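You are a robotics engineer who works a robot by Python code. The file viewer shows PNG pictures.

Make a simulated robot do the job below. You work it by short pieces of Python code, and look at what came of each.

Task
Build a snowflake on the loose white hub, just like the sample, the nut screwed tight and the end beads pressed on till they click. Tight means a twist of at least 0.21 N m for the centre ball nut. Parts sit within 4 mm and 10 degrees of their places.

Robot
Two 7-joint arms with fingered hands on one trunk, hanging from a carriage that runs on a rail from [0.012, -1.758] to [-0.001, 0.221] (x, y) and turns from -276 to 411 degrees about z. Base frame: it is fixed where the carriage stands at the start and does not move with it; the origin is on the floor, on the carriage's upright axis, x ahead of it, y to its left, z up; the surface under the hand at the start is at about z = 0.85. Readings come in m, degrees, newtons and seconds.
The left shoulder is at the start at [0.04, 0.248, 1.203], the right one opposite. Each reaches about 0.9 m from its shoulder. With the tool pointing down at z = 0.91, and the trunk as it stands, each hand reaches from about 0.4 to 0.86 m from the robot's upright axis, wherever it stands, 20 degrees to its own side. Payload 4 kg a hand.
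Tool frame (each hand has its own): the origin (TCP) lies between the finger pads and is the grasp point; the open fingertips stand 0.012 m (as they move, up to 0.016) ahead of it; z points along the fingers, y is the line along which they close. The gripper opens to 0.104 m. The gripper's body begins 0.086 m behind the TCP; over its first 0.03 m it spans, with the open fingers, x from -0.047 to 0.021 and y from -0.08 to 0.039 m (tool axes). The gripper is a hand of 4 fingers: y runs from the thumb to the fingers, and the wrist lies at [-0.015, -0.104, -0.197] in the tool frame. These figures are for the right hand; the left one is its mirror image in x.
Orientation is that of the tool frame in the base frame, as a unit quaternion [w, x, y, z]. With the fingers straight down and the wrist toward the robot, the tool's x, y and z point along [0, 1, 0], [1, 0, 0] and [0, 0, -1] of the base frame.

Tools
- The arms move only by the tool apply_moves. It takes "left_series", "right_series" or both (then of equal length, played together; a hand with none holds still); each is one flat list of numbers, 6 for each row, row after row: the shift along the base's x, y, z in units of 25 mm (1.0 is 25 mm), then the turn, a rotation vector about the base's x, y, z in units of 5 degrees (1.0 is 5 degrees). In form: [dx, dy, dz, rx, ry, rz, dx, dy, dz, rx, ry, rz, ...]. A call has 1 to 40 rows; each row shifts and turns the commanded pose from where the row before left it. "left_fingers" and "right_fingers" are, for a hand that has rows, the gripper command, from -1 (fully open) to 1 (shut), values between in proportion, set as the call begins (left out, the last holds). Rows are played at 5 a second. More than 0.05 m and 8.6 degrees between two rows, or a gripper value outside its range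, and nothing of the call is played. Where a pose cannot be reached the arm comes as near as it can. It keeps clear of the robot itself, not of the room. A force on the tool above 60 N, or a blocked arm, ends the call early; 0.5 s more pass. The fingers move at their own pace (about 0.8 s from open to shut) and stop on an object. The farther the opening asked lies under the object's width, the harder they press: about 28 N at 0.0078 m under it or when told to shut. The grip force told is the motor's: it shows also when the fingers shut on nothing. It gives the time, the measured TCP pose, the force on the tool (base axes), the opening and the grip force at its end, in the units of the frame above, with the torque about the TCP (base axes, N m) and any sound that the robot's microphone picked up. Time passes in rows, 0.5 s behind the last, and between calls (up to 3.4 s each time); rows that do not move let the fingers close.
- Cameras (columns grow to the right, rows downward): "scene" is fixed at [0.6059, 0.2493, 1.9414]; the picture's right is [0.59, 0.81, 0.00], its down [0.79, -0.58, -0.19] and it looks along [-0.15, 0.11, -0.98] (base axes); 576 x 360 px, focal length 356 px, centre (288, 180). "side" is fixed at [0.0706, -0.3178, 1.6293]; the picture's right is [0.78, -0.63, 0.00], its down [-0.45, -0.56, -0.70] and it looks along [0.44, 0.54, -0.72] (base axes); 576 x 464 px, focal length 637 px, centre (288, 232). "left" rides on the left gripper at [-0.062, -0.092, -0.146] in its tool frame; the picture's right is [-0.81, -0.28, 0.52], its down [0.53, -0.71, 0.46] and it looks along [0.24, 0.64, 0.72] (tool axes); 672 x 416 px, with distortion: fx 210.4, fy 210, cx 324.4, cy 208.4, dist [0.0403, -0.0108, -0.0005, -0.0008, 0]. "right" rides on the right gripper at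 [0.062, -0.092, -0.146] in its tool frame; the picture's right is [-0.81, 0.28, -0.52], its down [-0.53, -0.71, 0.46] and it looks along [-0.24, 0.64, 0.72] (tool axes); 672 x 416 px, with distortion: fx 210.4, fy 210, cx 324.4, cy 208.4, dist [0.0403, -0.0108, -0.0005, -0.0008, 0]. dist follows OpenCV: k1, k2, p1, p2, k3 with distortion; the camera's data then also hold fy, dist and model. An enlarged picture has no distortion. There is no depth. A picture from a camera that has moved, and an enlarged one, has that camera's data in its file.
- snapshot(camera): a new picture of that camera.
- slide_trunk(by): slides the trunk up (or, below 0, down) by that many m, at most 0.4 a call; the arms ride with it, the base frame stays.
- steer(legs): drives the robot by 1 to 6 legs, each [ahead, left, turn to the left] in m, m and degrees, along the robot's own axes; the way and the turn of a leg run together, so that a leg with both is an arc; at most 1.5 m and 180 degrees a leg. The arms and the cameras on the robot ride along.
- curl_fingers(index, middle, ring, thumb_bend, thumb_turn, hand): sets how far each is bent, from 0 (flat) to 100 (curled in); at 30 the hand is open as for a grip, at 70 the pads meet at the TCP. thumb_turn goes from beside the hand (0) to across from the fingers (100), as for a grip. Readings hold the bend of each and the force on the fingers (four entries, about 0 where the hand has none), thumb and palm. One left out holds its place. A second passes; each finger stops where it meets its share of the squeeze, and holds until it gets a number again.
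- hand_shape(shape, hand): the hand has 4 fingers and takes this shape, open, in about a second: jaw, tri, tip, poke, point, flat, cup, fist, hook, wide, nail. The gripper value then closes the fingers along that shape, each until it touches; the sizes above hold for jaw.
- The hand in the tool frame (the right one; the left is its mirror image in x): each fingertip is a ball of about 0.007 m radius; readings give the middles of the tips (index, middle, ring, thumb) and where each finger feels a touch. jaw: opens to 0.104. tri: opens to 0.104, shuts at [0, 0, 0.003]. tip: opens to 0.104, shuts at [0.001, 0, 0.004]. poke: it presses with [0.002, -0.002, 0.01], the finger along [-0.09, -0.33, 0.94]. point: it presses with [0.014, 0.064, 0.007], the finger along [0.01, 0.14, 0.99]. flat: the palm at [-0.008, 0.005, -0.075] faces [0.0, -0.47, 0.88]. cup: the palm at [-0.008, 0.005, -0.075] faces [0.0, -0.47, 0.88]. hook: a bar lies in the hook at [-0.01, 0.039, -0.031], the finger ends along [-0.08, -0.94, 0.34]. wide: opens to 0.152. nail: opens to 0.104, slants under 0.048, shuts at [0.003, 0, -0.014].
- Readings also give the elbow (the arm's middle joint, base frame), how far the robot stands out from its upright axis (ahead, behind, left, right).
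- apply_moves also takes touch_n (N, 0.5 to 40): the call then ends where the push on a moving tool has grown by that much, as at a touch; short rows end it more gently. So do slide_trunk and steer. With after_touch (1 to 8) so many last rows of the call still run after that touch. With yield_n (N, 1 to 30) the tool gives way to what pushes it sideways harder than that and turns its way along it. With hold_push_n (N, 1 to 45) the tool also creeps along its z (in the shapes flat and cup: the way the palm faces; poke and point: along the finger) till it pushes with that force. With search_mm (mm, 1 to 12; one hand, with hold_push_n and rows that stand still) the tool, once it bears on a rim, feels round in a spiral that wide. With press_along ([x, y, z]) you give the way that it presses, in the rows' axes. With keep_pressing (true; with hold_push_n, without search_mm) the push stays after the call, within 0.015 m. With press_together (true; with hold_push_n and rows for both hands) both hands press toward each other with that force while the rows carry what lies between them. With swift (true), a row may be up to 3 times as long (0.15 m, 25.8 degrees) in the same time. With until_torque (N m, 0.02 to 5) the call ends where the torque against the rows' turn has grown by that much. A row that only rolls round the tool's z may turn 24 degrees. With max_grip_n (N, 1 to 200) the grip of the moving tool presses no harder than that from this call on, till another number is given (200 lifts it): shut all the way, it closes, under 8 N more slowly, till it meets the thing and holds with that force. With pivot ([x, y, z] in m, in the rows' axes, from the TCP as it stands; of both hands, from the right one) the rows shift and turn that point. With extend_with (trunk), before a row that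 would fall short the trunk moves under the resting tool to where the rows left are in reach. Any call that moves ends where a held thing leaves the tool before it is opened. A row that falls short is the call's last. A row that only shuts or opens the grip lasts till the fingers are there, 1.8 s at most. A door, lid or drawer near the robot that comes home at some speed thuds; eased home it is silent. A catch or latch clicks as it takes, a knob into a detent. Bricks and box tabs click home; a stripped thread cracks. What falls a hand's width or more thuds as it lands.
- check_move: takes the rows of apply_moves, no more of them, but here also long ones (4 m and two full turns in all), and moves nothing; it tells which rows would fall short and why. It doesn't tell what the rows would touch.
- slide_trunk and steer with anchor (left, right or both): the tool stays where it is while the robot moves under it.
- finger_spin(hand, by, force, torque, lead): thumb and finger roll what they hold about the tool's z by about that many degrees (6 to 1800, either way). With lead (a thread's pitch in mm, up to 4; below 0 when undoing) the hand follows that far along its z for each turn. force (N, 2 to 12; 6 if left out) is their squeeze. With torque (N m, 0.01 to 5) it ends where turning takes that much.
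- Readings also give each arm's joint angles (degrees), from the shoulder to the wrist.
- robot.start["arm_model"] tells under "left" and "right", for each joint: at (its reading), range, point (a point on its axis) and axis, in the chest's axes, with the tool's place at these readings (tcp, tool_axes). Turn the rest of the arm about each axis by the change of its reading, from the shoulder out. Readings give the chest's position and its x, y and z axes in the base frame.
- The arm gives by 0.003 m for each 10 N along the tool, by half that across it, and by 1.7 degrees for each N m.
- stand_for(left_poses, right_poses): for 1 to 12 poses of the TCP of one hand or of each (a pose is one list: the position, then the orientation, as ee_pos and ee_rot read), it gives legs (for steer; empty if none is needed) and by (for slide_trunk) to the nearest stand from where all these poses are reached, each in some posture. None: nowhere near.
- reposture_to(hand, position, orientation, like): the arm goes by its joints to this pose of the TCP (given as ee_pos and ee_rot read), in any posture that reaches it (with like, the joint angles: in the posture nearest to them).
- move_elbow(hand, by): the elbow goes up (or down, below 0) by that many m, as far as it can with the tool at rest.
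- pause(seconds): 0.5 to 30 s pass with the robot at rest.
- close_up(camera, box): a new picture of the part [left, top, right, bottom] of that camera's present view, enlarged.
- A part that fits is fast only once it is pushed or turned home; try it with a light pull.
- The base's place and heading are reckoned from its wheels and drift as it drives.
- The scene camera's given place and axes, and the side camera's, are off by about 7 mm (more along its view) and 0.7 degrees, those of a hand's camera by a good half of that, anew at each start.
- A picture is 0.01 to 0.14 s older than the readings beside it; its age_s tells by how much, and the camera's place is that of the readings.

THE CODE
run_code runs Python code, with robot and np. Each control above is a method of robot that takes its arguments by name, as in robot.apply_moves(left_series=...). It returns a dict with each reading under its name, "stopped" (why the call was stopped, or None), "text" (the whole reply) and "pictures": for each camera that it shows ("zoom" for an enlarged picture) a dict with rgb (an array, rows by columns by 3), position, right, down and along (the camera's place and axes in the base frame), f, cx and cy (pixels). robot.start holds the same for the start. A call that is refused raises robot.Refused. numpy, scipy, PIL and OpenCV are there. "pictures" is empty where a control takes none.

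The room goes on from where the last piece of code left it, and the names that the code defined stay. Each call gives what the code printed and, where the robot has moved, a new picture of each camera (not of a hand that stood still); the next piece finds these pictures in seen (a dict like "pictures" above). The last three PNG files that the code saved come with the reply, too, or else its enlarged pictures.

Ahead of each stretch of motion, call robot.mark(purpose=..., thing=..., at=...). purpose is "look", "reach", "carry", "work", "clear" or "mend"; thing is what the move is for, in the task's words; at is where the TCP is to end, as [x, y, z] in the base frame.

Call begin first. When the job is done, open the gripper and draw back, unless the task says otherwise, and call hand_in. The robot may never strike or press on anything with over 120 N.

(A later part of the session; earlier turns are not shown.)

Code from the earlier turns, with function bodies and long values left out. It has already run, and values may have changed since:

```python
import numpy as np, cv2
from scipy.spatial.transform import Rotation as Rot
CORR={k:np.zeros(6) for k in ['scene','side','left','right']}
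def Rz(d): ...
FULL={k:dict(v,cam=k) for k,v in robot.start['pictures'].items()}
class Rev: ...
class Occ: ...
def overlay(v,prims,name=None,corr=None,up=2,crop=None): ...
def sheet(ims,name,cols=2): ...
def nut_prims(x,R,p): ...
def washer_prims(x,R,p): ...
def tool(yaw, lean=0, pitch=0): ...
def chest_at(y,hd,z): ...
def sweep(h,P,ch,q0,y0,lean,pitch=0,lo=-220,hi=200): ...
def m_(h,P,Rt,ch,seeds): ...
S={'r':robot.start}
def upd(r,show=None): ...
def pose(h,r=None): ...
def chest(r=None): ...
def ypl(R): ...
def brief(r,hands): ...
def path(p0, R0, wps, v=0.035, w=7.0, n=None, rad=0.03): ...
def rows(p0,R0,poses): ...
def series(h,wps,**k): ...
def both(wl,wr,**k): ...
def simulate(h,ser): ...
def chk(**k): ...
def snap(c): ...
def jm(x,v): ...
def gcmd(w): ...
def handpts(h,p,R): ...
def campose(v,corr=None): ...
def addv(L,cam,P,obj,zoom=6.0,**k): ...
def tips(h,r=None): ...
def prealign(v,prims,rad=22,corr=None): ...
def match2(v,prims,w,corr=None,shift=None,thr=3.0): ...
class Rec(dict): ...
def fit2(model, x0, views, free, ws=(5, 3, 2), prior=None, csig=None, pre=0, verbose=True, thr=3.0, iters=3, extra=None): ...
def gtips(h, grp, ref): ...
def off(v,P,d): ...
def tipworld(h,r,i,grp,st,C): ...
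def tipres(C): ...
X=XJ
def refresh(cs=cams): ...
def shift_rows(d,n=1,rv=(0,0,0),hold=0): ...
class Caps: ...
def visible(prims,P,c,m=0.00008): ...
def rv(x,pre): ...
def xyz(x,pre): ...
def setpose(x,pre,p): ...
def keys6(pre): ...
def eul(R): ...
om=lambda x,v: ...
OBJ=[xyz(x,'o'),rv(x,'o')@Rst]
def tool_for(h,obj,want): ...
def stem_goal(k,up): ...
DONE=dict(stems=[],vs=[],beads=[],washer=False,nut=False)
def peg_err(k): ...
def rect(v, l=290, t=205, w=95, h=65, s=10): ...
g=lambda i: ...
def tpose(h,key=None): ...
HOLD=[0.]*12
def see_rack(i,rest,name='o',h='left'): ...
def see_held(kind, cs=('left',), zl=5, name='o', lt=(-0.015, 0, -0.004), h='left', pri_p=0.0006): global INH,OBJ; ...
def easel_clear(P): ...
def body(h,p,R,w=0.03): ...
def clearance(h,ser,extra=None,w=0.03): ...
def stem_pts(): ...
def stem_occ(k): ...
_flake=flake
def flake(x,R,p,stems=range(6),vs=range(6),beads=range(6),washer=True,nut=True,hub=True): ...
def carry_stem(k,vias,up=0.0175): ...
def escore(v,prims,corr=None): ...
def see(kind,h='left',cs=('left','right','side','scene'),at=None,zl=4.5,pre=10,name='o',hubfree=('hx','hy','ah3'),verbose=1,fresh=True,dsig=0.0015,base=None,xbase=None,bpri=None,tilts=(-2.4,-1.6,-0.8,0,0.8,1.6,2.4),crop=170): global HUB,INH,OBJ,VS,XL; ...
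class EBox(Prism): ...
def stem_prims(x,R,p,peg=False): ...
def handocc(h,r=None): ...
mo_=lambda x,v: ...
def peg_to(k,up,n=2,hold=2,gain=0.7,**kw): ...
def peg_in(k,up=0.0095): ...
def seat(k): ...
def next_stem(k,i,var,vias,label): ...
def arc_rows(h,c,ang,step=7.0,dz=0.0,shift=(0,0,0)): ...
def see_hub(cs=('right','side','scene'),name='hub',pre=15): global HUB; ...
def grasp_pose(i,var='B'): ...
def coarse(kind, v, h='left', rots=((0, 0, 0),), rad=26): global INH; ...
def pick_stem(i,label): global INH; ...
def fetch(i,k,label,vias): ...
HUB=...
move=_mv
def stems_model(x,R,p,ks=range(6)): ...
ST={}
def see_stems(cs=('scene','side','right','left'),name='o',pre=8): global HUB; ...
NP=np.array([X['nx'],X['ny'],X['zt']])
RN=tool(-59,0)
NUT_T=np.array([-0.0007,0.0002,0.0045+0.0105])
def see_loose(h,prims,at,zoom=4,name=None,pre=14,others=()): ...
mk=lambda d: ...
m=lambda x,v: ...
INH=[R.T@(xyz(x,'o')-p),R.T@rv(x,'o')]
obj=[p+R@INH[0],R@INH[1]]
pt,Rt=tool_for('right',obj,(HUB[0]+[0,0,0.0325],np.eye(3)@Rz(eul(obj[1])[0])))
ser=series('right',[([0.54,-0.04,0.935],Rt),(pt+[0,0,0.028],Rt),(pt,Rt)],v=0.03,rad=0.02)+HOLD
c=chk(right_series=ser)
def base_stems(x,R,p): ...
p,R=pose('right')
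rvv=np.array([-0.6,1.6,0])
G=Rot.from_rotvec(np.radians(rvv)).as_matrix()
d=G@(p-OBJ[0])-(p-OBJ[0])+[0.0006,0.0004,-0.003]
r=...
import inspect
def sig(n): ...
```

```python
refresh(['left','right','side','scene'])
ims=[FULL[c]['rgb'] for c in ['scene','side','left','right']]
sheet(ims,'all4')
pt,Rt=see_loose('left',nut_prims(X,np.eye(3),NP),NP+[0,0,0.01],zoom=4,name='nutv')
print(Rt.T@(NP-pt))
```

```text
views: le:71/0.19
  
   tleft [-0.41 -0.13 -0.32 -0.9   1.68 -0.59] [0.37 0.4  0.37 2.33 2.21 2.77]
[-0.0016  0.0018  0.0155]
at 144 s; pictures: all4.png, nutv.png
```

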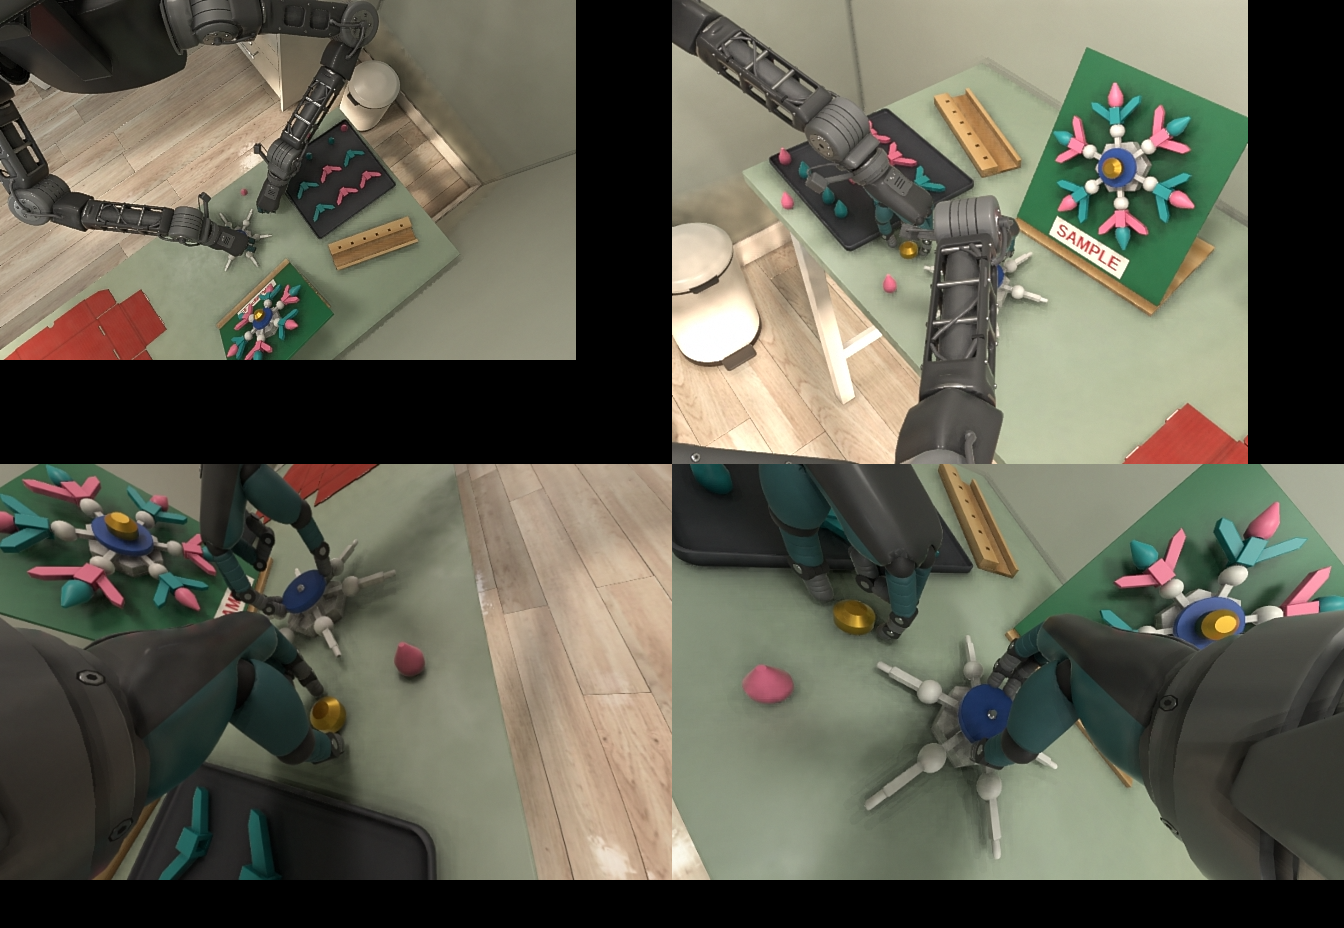

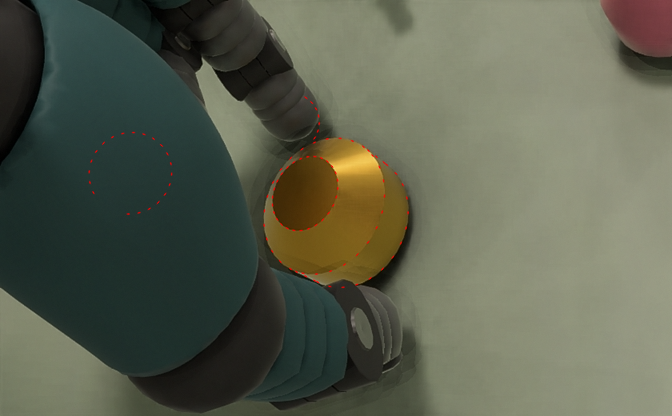

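```python
dl=Rt@(Rt.T@(NP-pt)-NUT_T)
print(dl)
robot.mark(purpose='carry',thing='washer',at=[0.4934,0.153,0.8884])
r=move(right_series=shift_rows([-0.0004,0.0001,-0.0068],3,hold=2),left_series=shift_rows(dl,3,hold=2),touch_n=3.5)
x=see('washer','right',cs=('right','left','side'),at=HUB[0]+[0,0,0.012],base=base_stems,zl=4,tilts=(0,))
print('washer rel',OBJ[0]-HUB[0])
pt,Rt=see_loose('left',nut_prims(X,np.eye(3),NP),NP+[0,0,0.01],zoom=4)
print(Rt.T@(NP-pt))
```

```text
[-0.     -0.0018 -0.0005]
left 145.2 stop: None [0.4468 0.2886 0.8656] [-59.26   0.11  -0.03] F [0.27, 0.2, -0.42] w 0.0365 ff [0.0, 0.1, 0.0, 0.0, 0.0, 0.0] elbow [0.2708, 0.6811, 1.2064]
right 145.2 stop: None [0.4942 0.1546 0.888 ] [30.76 -1.05 -0.47] F [-0.34, -0.11, -0.14] w 0.0494 ff [4.1, 4.2, 0.0, 0.0, 8.2, 0.1] elbow [0.1526, -0.1506, 1.1101]
 views: ri:256/0.38 le:306/0.44 si:283/0.59
  ox=489.02(0.25), oy=154.02(0.24), oz=877.68(0.12), ao1=-3.29(0.24), ao2=-0.81(0.27), ao3=-0.05(2.50), odep=2.51(0.98), hx=489.93(0.19), hy=151.03(0.20), ah3=0.07(0.03)
  search -4.0 mm 0.0 deg (score 1.75 vs mean 1.31); hub [0.4899 0.151  0.8692] [-178.93    0.      0.  ] in tool [ 0.0014 -0.0055  0.0099]
washer rel [-0.0009  0.003   0.0085]
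 views: le:63/0.13
  
   tleft [ 0.37 -0.58 -0.69 -0.66  1.02 -0.76] [0.38 0.4  0.39 2.39 2.22 2.78]
[-0.0001 -0.0024  0.0136]
at 145 s; pictures: scene, right, side, o.png
```

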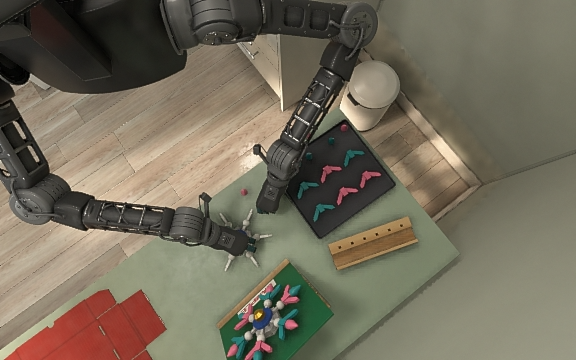

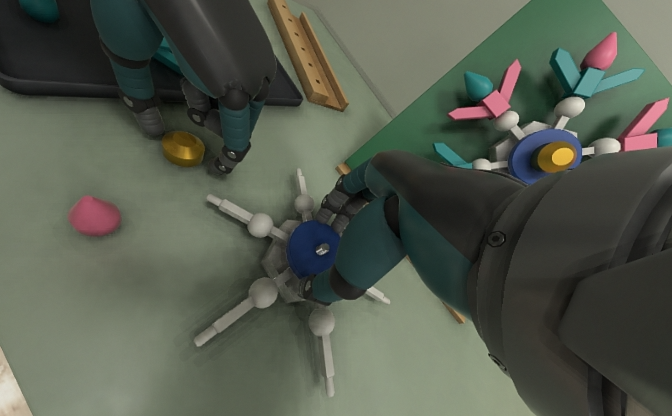

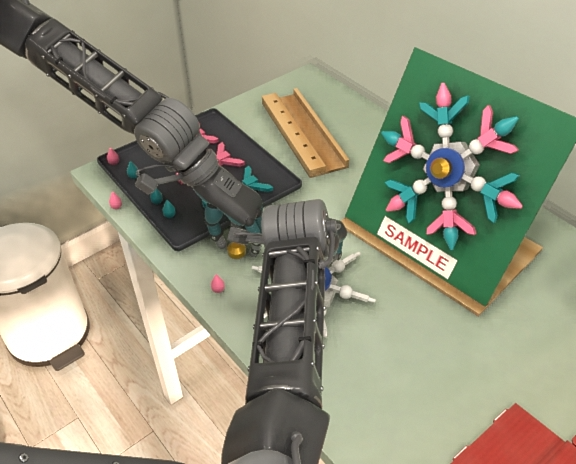

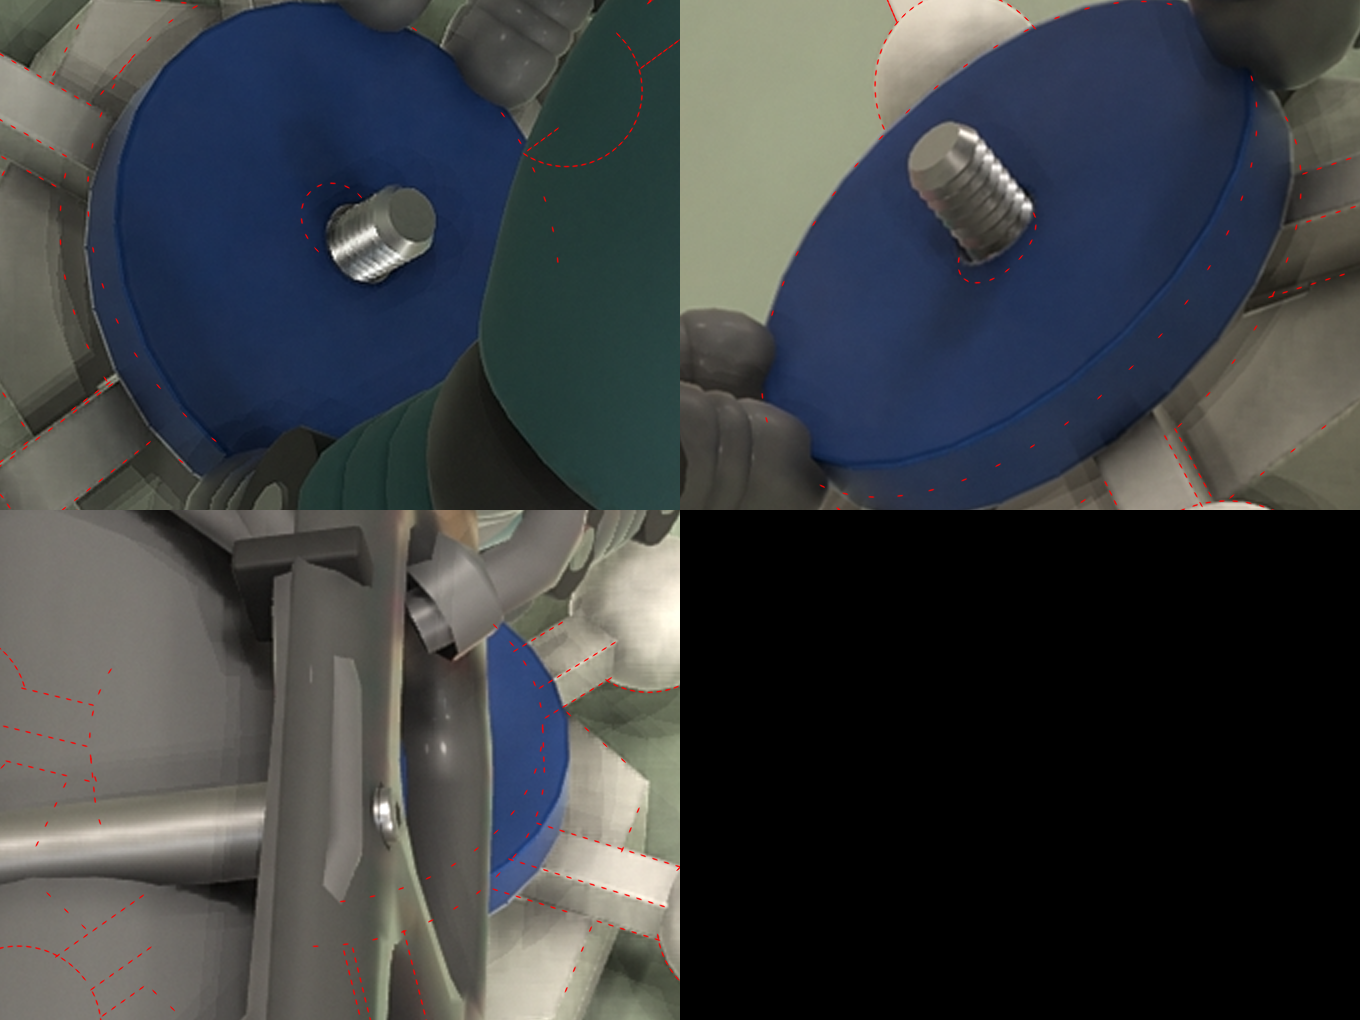

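```python
p,R=tpose('right')
INH=[R.T@(HUB[0]+[0,0,0.0075]-p),R.T@np.eye(3)]
x=dict(X); setpose(x,'h',HUB[0]); H0=HUB[1]; setpose(x,'o',HUB[0]+[0,0,0.0075])
occ=handocc('left')+handocc('right')
m=lambda x,v: base_stems(x,rv(x,'h')@H0,xyz(x,'h'))+washer_prims(x,rv(x,'o'),xyz(x,'o'))+occ
V2=[v for v in VS if v['cam']!='side']
cs_={v['grp']:np.array([.0008]*3+[.003]*3) for v in V2}
x,c_=fit2(m,x,V2,['ox','oy','oz','ao1','ao2'],ws=(6,4,3,2),csig=cs_,prior={'ox':(HUB[0][0],0.001),'oy':(HUB[0][1],0.001)})
CORR.update(c_)
print(xyz(x,'o')-HUB[0])
sheet([overlay(v,m(x,v),up=1) for v in V2],'o')
```

```text
views: ri:293/0.38 le:367/0.41
  ox=490.44(0.07), oy=151.07(0.06), oz=877.25(0.06), ao1=-0.41(0.11), ao2=-0.95(0.13)
[0.0005 0.     0.008 ]
at 145 s; pictures: o.png
```

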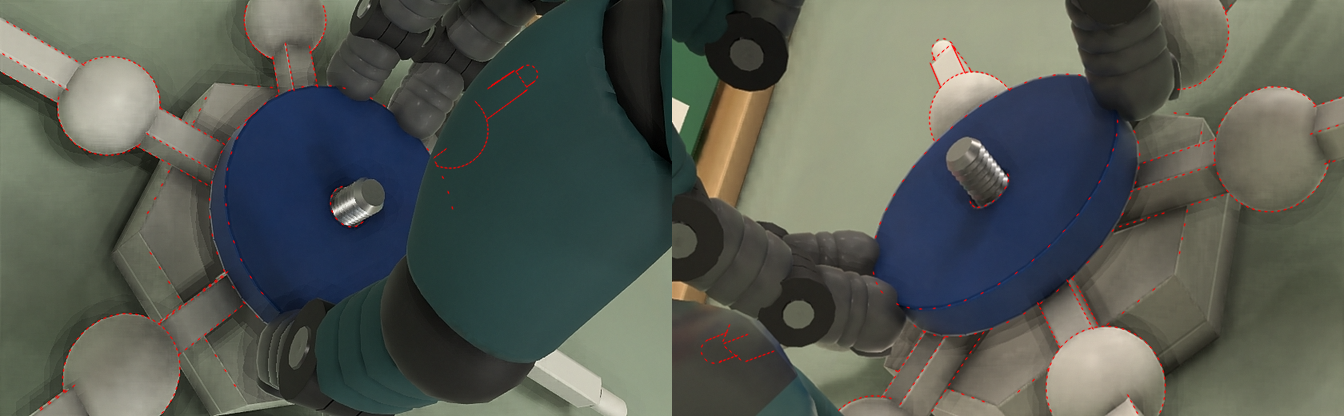

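```python
for pit in (15,-15): print(pit, tool(31,0,pit)[:,2])
PT=np.array([0.014,0.064,0.007])
def hold_pose(pit,r=0.0365,az=-149,dz=0):
    R=tool(az+180,0,pit); tip=HUB[0]+r*np.array([np.cos(np.radians(az)),np.sin(np.radians(az)),0])+[0,0,dz]
    return tip-R@PT,R
pit=15 if tool(31,0,15)[0,2]>0 else -15
ph,Rh=hold_pose(pit); print(ph)
p,R=pose('right')
ser=series('right',[(p+[0,0,0.03],R),(ph+[0.0,0,0.085],tool(31,0,pit*0.7)),(ph+[0,0,0.06],Rh)])
print(len(ser)//6); chk(right_series=ser+shift_rows([0,0,-0.06],3))
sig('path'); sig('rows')
```

```text
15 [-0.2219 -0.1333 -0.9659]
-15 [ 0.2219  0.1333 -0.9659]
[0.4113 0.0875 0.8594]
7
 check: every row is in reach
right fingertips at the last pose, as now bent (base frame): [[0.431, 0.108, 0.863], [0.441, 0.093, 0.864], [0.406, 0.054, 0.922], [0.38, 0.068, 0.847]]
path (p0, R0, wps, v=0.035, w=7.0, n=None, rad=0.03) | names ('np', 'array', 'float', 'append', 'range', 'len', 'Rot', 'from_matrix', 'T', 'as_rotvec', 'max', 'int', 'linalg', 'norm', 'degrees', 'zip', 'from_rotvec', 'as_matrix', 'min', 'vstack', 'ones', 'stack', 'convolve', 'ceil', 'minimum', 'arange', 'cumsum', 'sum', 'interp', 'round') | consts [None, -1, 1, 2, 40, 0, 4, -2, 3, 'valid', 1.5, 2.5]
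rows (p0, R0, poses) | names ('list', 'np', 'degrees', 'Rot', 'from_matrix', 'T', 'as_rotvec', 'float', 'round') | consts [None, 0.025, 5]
at 145 s; pictures: scene, side
```

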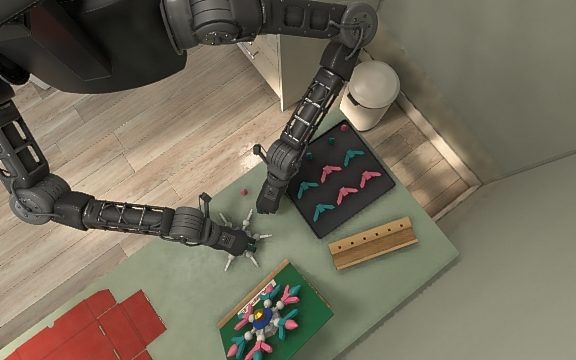

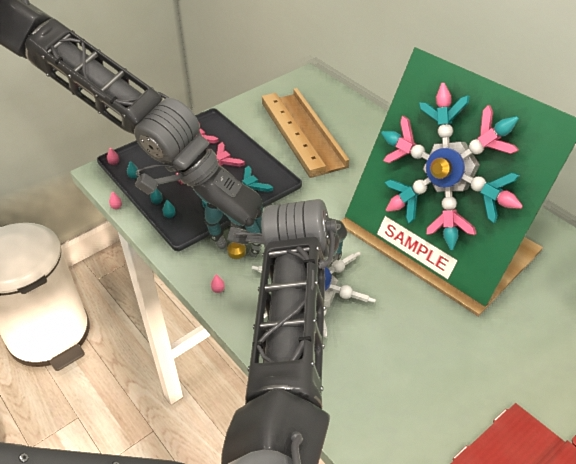

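```python
p,R=pose('right')
ser=HOLD+series('right',[(p+[0,0,0.035],R),(ph+[0.0,0,0.08],tool(31,0,pit*0.7)),(ph+[0,0,0.06],Rh)],v=0.028,rad=0.02)+HOLD
n=len(ser)//6
dl=Rt@(Rt.T@(NP-pt)-NUT_T); print(dl)
sl=shift_rows(dl,3,hold=n-3)
robot.mark(purpose='clear',thing='washer',at=list(ph+[0,0,0.06]))
r=move(right_series=ser,right_fingers=gcmd(0.060),left_series=sl)
DONE['washer']=True
pt,Rt=see_loose('left',nut_prims(X,np.eye(3),NP),NP+[0,0,0.01],zoom=4,name='nutv')
print(Rt.T@(NP-pt))
```

```text
[-0.0008  0.0025  0.0014]
left 148.4 stop: None [0.4458 0.2919 0.8694] [-59.26   0.11  -0.03] F [0.62, -0.3, -0.33] w 0.0365 ff [0.0, 0.0, 0.1, 0.1, 0.1, 0.0] elbow [0.2726, 0.6835, 1.2133]
right 148.4 stop: None [0.4117 0.0869 0.9183] [ 31.04   0.09 -14.87] F [-0.01, -0.03, -0.01] w 0.0597 ff [0.1, 0.1, 0.1, 0.0, 0.1, 0.0] elbow [0.0374, -0.2534, 1.0993]
 views: le:72/0.17
  
   tleft [-0.24  0.46 -0.58  0.74  1.99  0.64] [0.37 0.4  0.38 2.32 2.21 2.77]
[-0.0011  0.0026  0.0174]
at 148 s; pictures: scene, right, side, nutv.png
```

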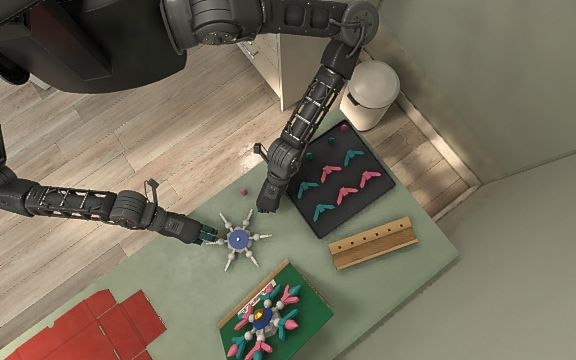

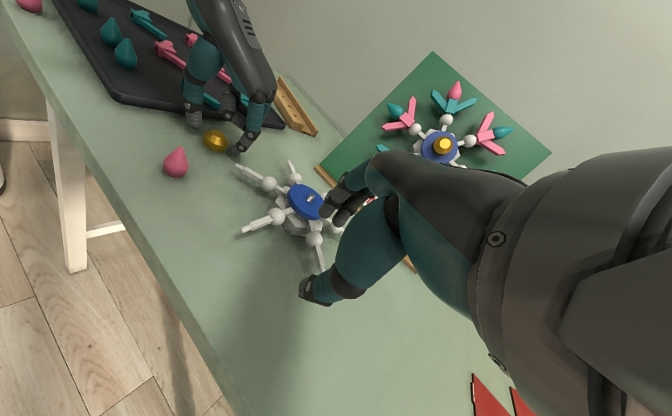

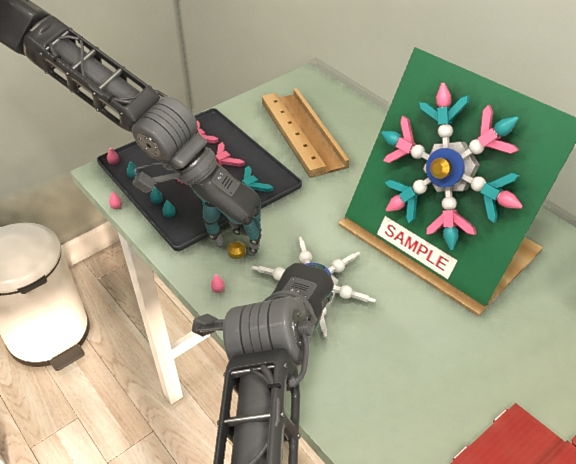

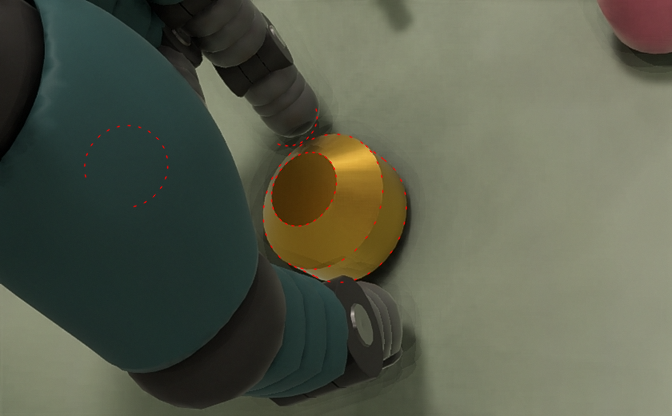

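```python
robot.mark(purpose='reach',thing='centre ball nut',at=[0.4462,0.2907,0.8668])
dl=Rt@np.array([-0.0002,0.0012,0.0019])
r=move(left_series=shift_rows(dl,1,hold=1))
robot.mark(purpose='reach',thing='hub',at=list(ph))
r=robot.hand_shape(shape='point',hand='right'); upd(r)
print(r['right_fingertips'],r['right_bend'])
pt,Rt=see_loose('left',nut_prims(X,np.eye(3),NP),NP+[0,0,0.01],zoom=4,name='nutv')
print(Rt.T@(NP-pt), pose('left')[0])
for t in r['right_fingertips']:
    w=ph+Rh@np.array(t); print(w, 'r',np.hypot(*(w-HUB[0])[:2]),'az',np.degrees(np.arctan2(*(w-HUB[0])[1::-1])))
```

```text
left 148.9 stop: None [0.4456 0.2905 0.8672] [-59.26   0.11  -0.03] F [0.1, -0.3, 0.4] w 0.0365 ff [0.0, 0.0, 0.0, 0.0, 0.0, 0.1] elbow [0.2728, 0.6808, 1.2105]
[[0.0147, 0.0679, -0.0023], [-0.0104, -0.0073, -0.0513], [-0.0236, -0.0089, -0.057], [0.0182, 0.0315, -0.0275]] [25.0, 97.0, 97.0, 99.0, 61.0]
 views: le:75/0.15
  
   tleft [ 0.04 -0.02 -0.17 -0.58  0.43  0.  ] [0.37 0.4  0.37 2.31 2.2  2.77]
[-0.0003  0.0006  0.0159] [0.4457 0.2906 0.8673]
[0.4594 0.1335 0.8792] r 0.035146877835516586 az -150.14120229462506
[0.3992 0.0681 0.9071] r 0.12290602144505287 az -137.5492426631199
[0.4035 0.0552 0.9122] r 0.12907816257831536 az -132.0644163462193
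[0.4219 0.1151 0.8941] r 0.07693657183620774 az -152.1293564602706
at 151 s; pictures: scene, right, side, nutv.png
```

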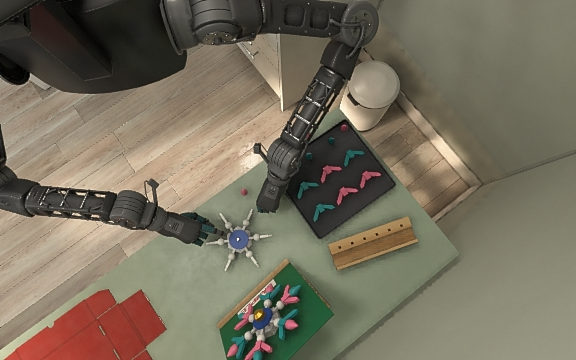

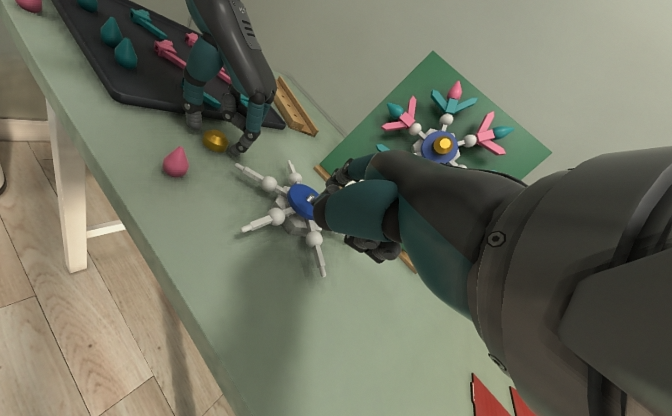

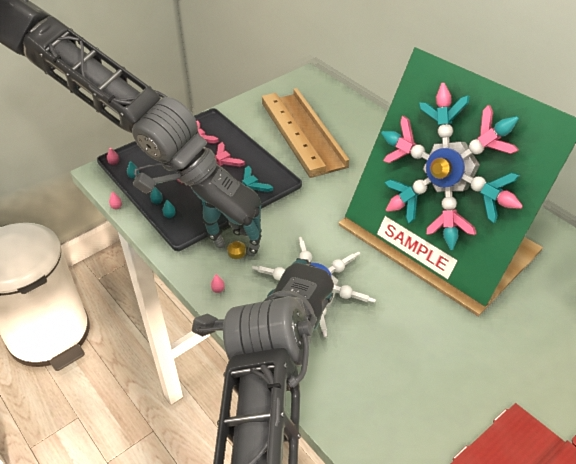

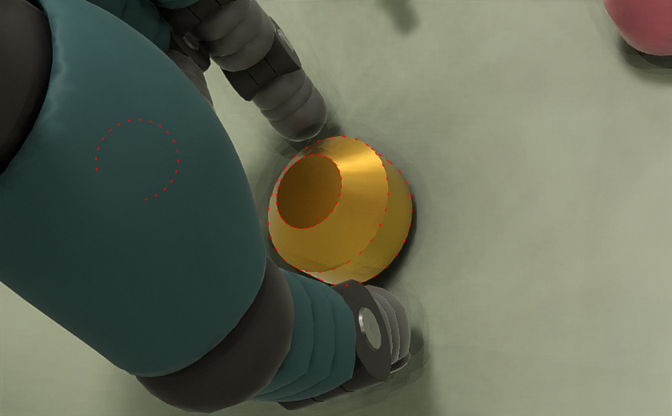

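```python
robot.mark(purpose='reach',thing='centre ball nut',at=[0.4457,0.2906,0.8673])
INH=[Rt.T@(NP-pt),Rt.T@np.eye(3)]
r=move(left_series=[0.]*18,left_fingers=1,max_grip_n=6)
print(r['left_fingertips'],r.get('left_touch'))
see_held('nut',zl=4,lt=(0,0,0.01))
```

```text
left 152.2 stop: None [0.4457 0.2906 0.8672] [-59.04   0.     0.  ] F [0.1, 0.05, 0.36] w 0.0224 ff [6.5, 0.1, 0.0, 0.0, 6.5, 0.0] elbow [0.2728, 0.6808, 1.2105]
[[-0.0004, 0.0197, 0.0034], [0.0081, -0.0034, -0.0558], [0.0244, -0.0068, -0.0629], [-0.0001, -0.0201, 0.0034]] [[0.0006, 0.0148, 0.0042], None, None, [0.0007, -0.015, 0.003]]
 views: le:54/0.17
  ox=445.38(0.25), oy=290.91(0.20), oz=851.30(0.32), ao1=0.16(0.42), ao2=0.09(0.33), ao3=0.00(4.00)
  held: in tool [-0.0001 -0.0004  0.0159] ypr [-0.    0.06  0.19]
at 152 s; pictures: scene, left, side, o.png
```

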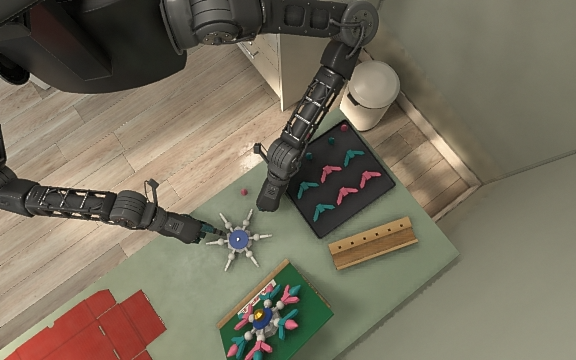

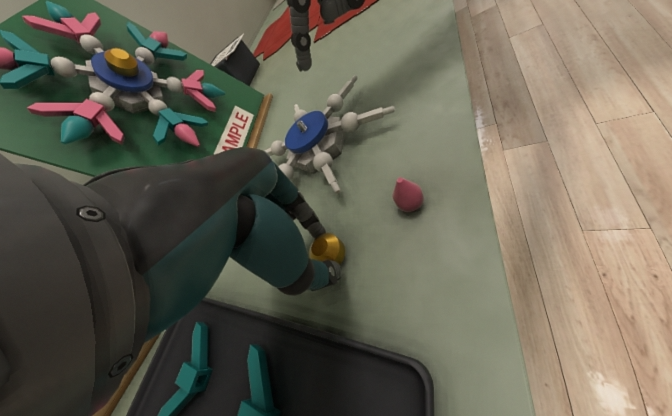

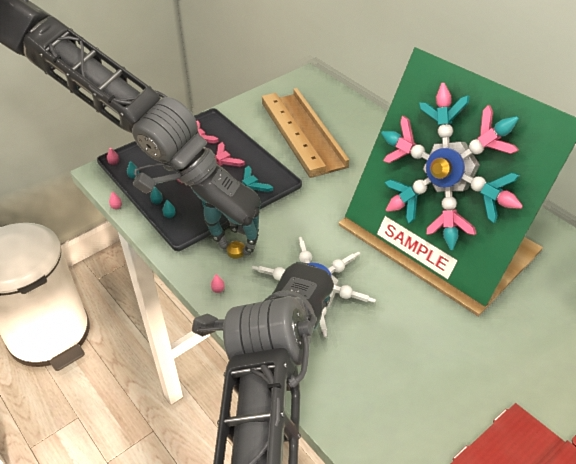

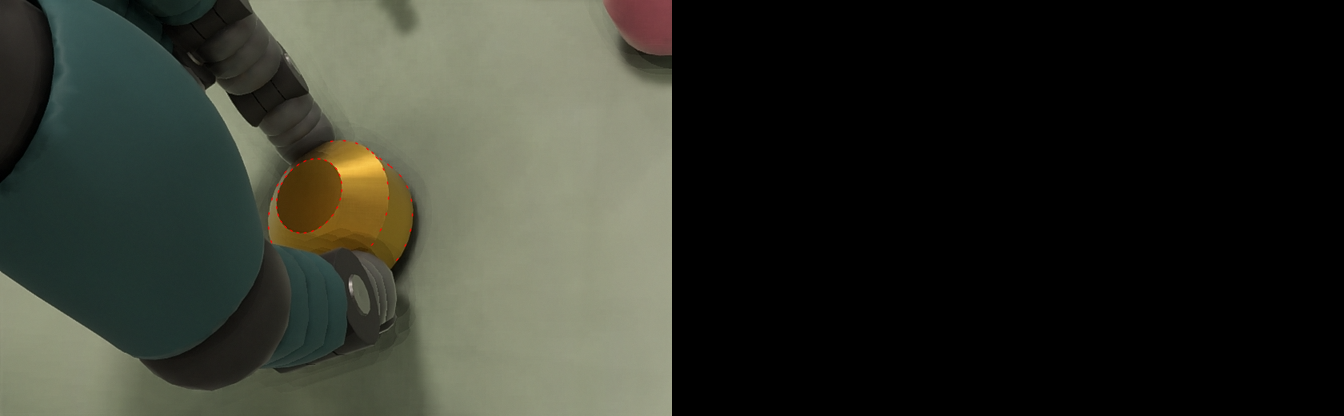

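```python
PT=np.array([0.0147,0.0679,-0.0023])
ph,Rh=hold_pose(pit,r=0.0385,dz=0.007+0.006)
pl,Rl=pose('left')
want=[HUB[0]+[0,0,0.0272+0.005],np.eye(3)]
pw,Rw=tool_for('left',[OBJ[0],np.eye(3)],want)
print(pw,ph)
k=both([(pl+[0,0,0.045],Rl),(pw+[-0.008,0.025,0.012],Rw),(pw,Rw)],[(ph+[-0.004,-0.003,0.025],Rh),(ph,Rh)],v=0.022,rad=0.02)
k={a:b+HOLD for a,b in k.items()}
print(len(k['left_series'])//6); clearance('left',k['left_series'],w=0.03)
res=robot.check_move(**k); print(res['text'][:300])
```

```text
[0.4903 0.1507 0.9173] [0.4088 0.0851 0.8624]
13
 easel clearance min 0.098 (row 10 of 13); hand body above table 0.042
every row is in reach
left fingertips at the last pose, as now bent (base frame): [[0.5, 0.135, 0.913], [0.495, 0.158, 0.972], [0.508, 0.17, 0.98], [0.48, 0.168, 0.914]]
right fingertips at the last pose, as now bent (base frame): [[0.453, 0.127, 0.881], [0.395, 0.064, 0.917], [0.4, 0.05, 0.922], [0
at 152 s; pictures: scene, side
```

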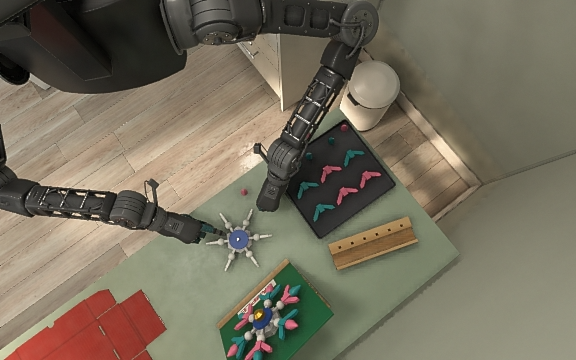

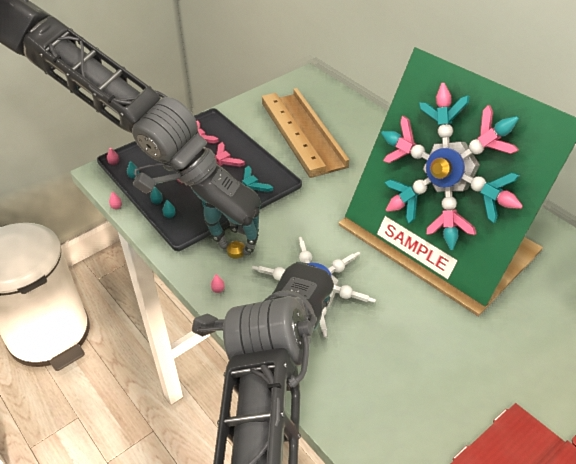

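```python
print(S['r']['right_fingertips'],S['r']['right_bend'],pose('right')[0],ypl(pose('right')[1]))
print(res['text'])
print(pose('right')[0]+np.array(k['right_series']).reshape(-1,6)[:,:3].sum(0)*0.025)
```

```text
[[0.014, 0.0632, 0.0003], [-0.0107, -0.0072, -0.0576], [-0.0251, -0.0091, -0.0623], [0.0178, 0.0301, -0.0267]] [28.0, 100.0, 100.0, 98.0, 87.0] [0.4117 0.087  0.9183] [ 31.04   0.09 -14.87]
every row is in reach
left fingertips at the last pose, as now bent (base frame): [[0.5, 0.135, 0.913], [0.495, 0.158, 0.972], [0.508, 0.17, 0.98], [0.48, 0.168, 0.914]]
right fingertips at the last pose, as now bent (base frame): [[0.453, 0.127, 0.881], [0.395, 0.064, 0.917], [0.4, 0.05, 0.922], [0.418, 0.111, 0.898]]
[0.4088 0.0851 0.8624]
at 152 s; pictures: none, as the robot has not moved
```

```python
PT=np.array([0.014,0.0632,0.0003])
ph,Rh=hold_pose(pit,r=0.0385,dz=0.007+0.006)
k=both([(pl+[0,0,0.045],Rl),(pw+[-0.008,0.025,0.012],Rw),(pw,Rw)],[(ph+[-0.004,-0.003,0.025],Rh),(ph,Rh)],v=0.022,rad=0.02)
k={a:b+HOLD for a,b in k.items()}
robot.mark(purpose='carry',thing='centre ball nut',at=list(pw))
r=move(**k)
x=see('nut','left',cs=('left','right','side','scene'),at=HUB[0]+[0,0,0.03],base=base_stems,zl=3.5,tilts=(0,),crop=200)
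print('nut rel',OBJ[0]-HUB[0],eul(OBJ[1]))
```

```text
left 155.0 stop: None [0.4898 0.151  0.9157] [-59.26   0.     0.  ] F [0.35, 0.2, 0.08] w 0.0221 ff [6.4, 0.0, 0.1, 0.0, 6.4, 0.0] elbow [0.3103, 0.5731, 1.1037]
right 155.0 stop: None [0.4115 0.0876 0.8681] [ 31.03   0.   -15.18] F [-0.36, 0.1, -0.06] w 0.0001 ff [0.1, 0.0, 0.0, 0.0, 0.0, 0.0] elbow [0.0289, -0.2393, 1.0823]
 views: le:389/0.26 ri:368/0.39 si:518/0.51 sc:535/0.41
  ox=490.51(0.16), oy=151.69(0.16), oz=898.95(0.08), ao1=0.13(0.24), ao2=0.34(0.20), ao3=0.00(2.50), odep=0.58(0.60), hx=489.99(0.13), hy=151.05(0.14), ah3=-0.10(0.02)
  search -0.8 mm 0.0 deg (score 3.87 vs mean 2.13); hub [0.49   0.1511 0.8692] [-179.03    0.      0.  ] in tool [-0.001  -0.0006  0.0152]
nut rel [0.0005 0.0006 0.0297] [-0.3   0.15  0.39]
at 155 s; pictures: scene, right, left, side, o.png
```

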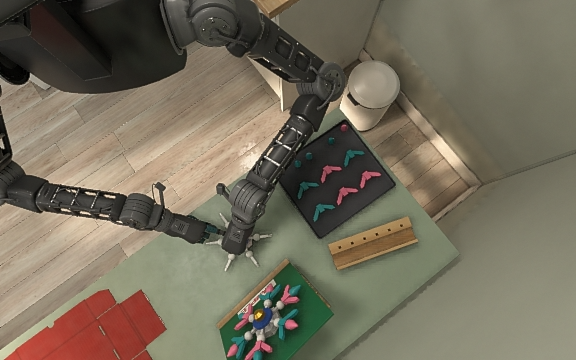

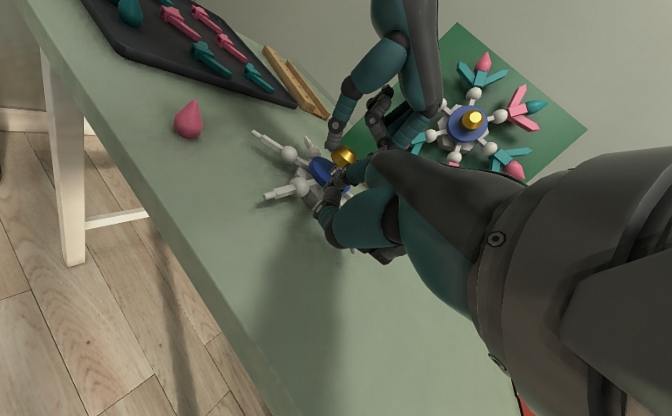

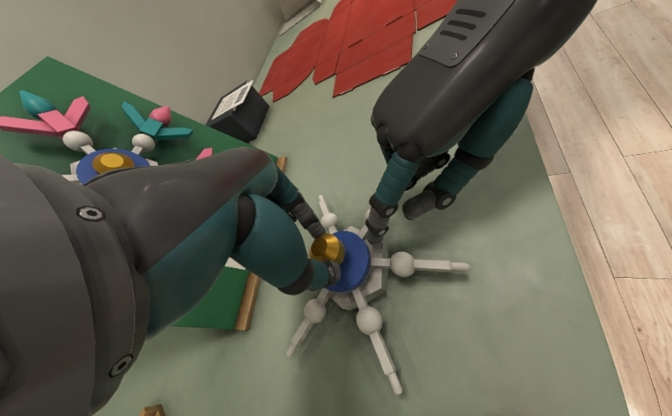

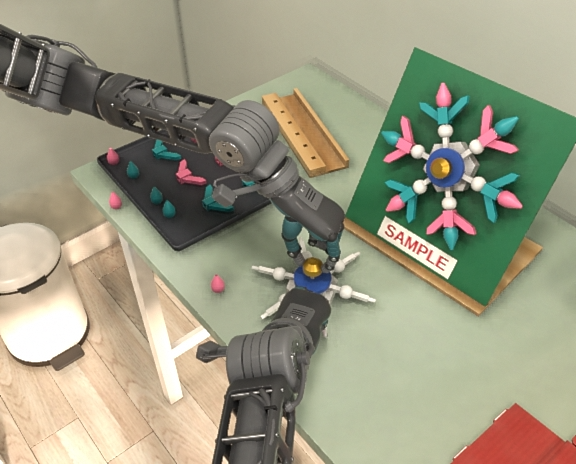

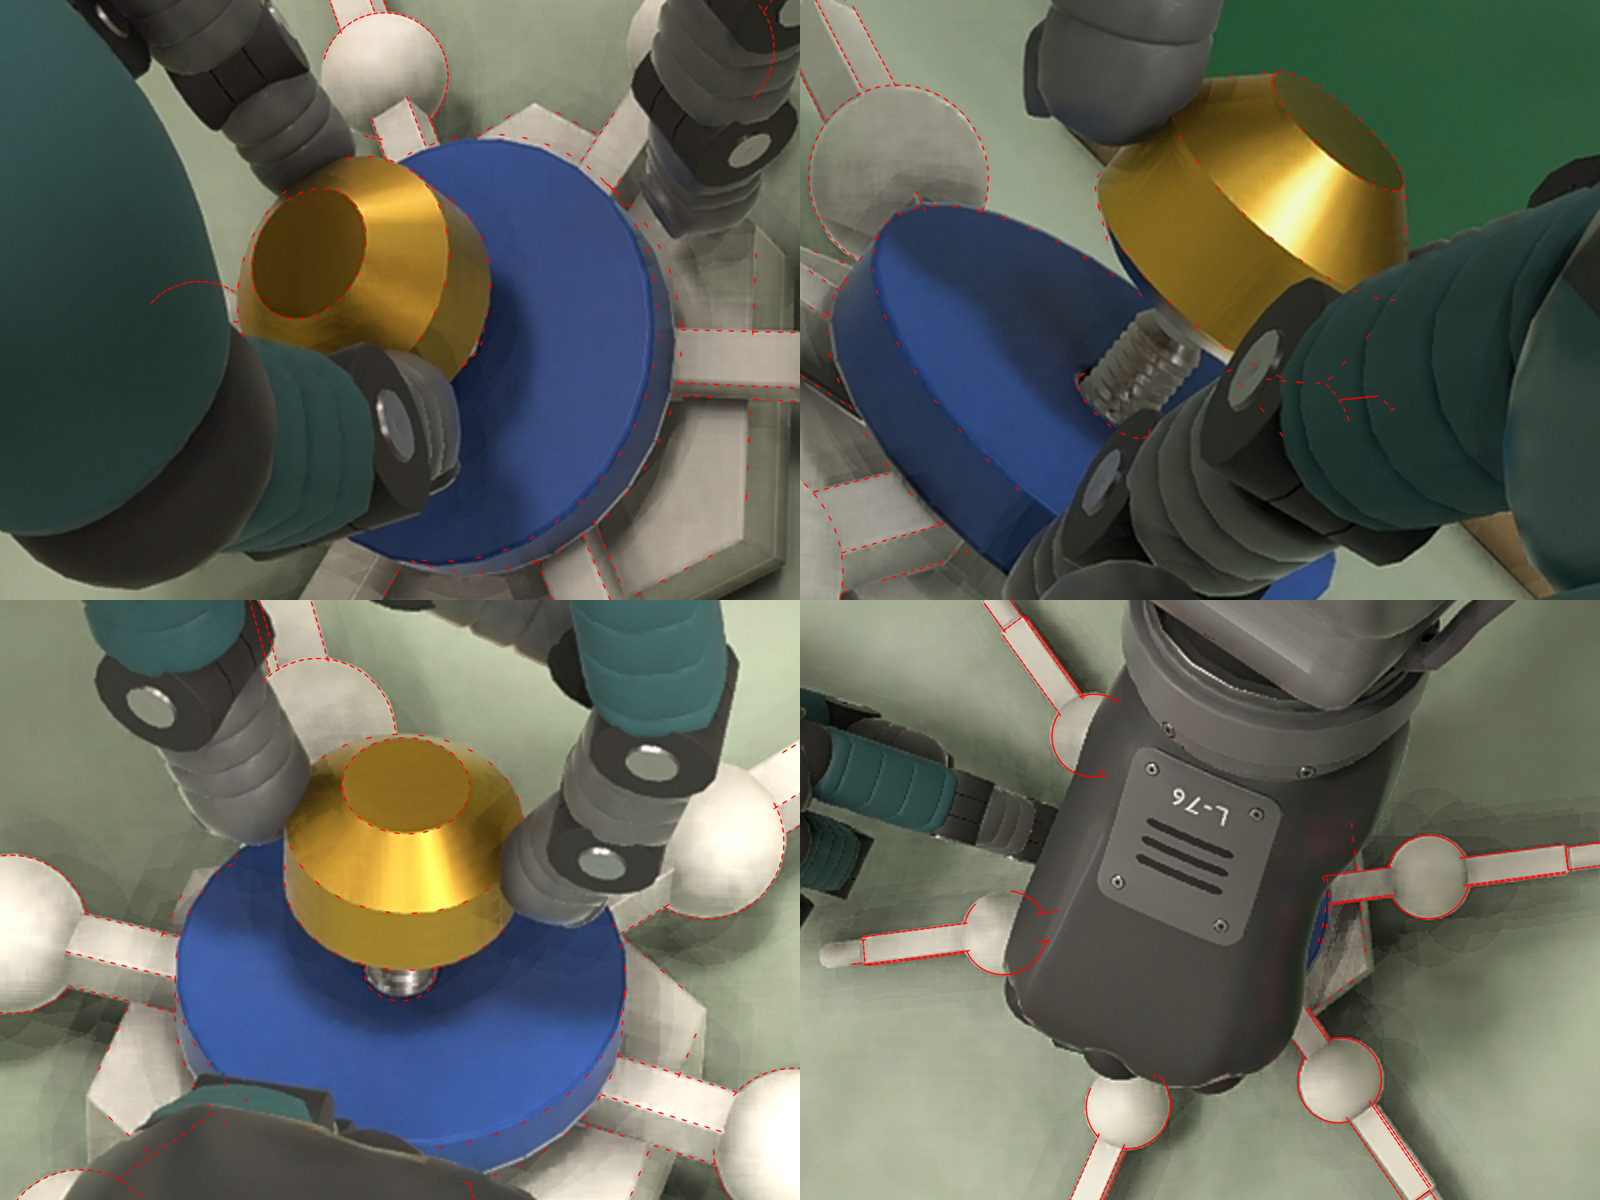

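```python
robot.mark(purpose='carry',thing='centre ball nut',at=[0.4894,0.1505,0.9095])
r=move(left_series=shift_rows([-0.0003,-0.0004,-0.002],2)+shift_rows([0,0,-0.006],6,hold=2),touch_n=3.0)
def sn(name='o'):
    x=see('nut','left',cs=('left','right','side'),at=HUB[0]+[0,0,0.025],base=base_stems,zl=3.5,tilts=(0,),crop=200,name=name)
    print('nut rel',OBJ[0]-HUB[0],eul(OBJ[1])); return x
x=sn()
```

```text
left 157.2 stop: None [0.4913 0.1515 0.9071] [-59.15   0.     0.  ] F [-0.09, 0.01, -0.25] w 0.022 ff [6.4, 0.2, 0.0, 0.0, 6.3, 0.1] elbow [0.3077, 0.5723, 1.0986]
 views: le:356/0.23 ri:373/0.36 si:519/0.5
  ox=491.25(0.20), oy=150.94(0.21), oz=891.20(0.07), ao1=-0.00(0.25), ao2=0.03(0.20), ao3=0.00(2.50), odep=0.82(0.60), hx=490.54(0.19), hy=150.80(0.20), ah3=-0.20(0.02)
  search 0.0 mm 0.0 deg (score 3.90 vs mean 2.17); hub [0.4905 0.1508 0.8692] [-179.23    0.      0.  ] in tool [-0.0007 -0.0003  0.015 ]
nut rel [0.0007 0.0001 0.022 ] [-0.21  0.27  0.21]
at 157 s; pictures: scene, left, side, o.png
```

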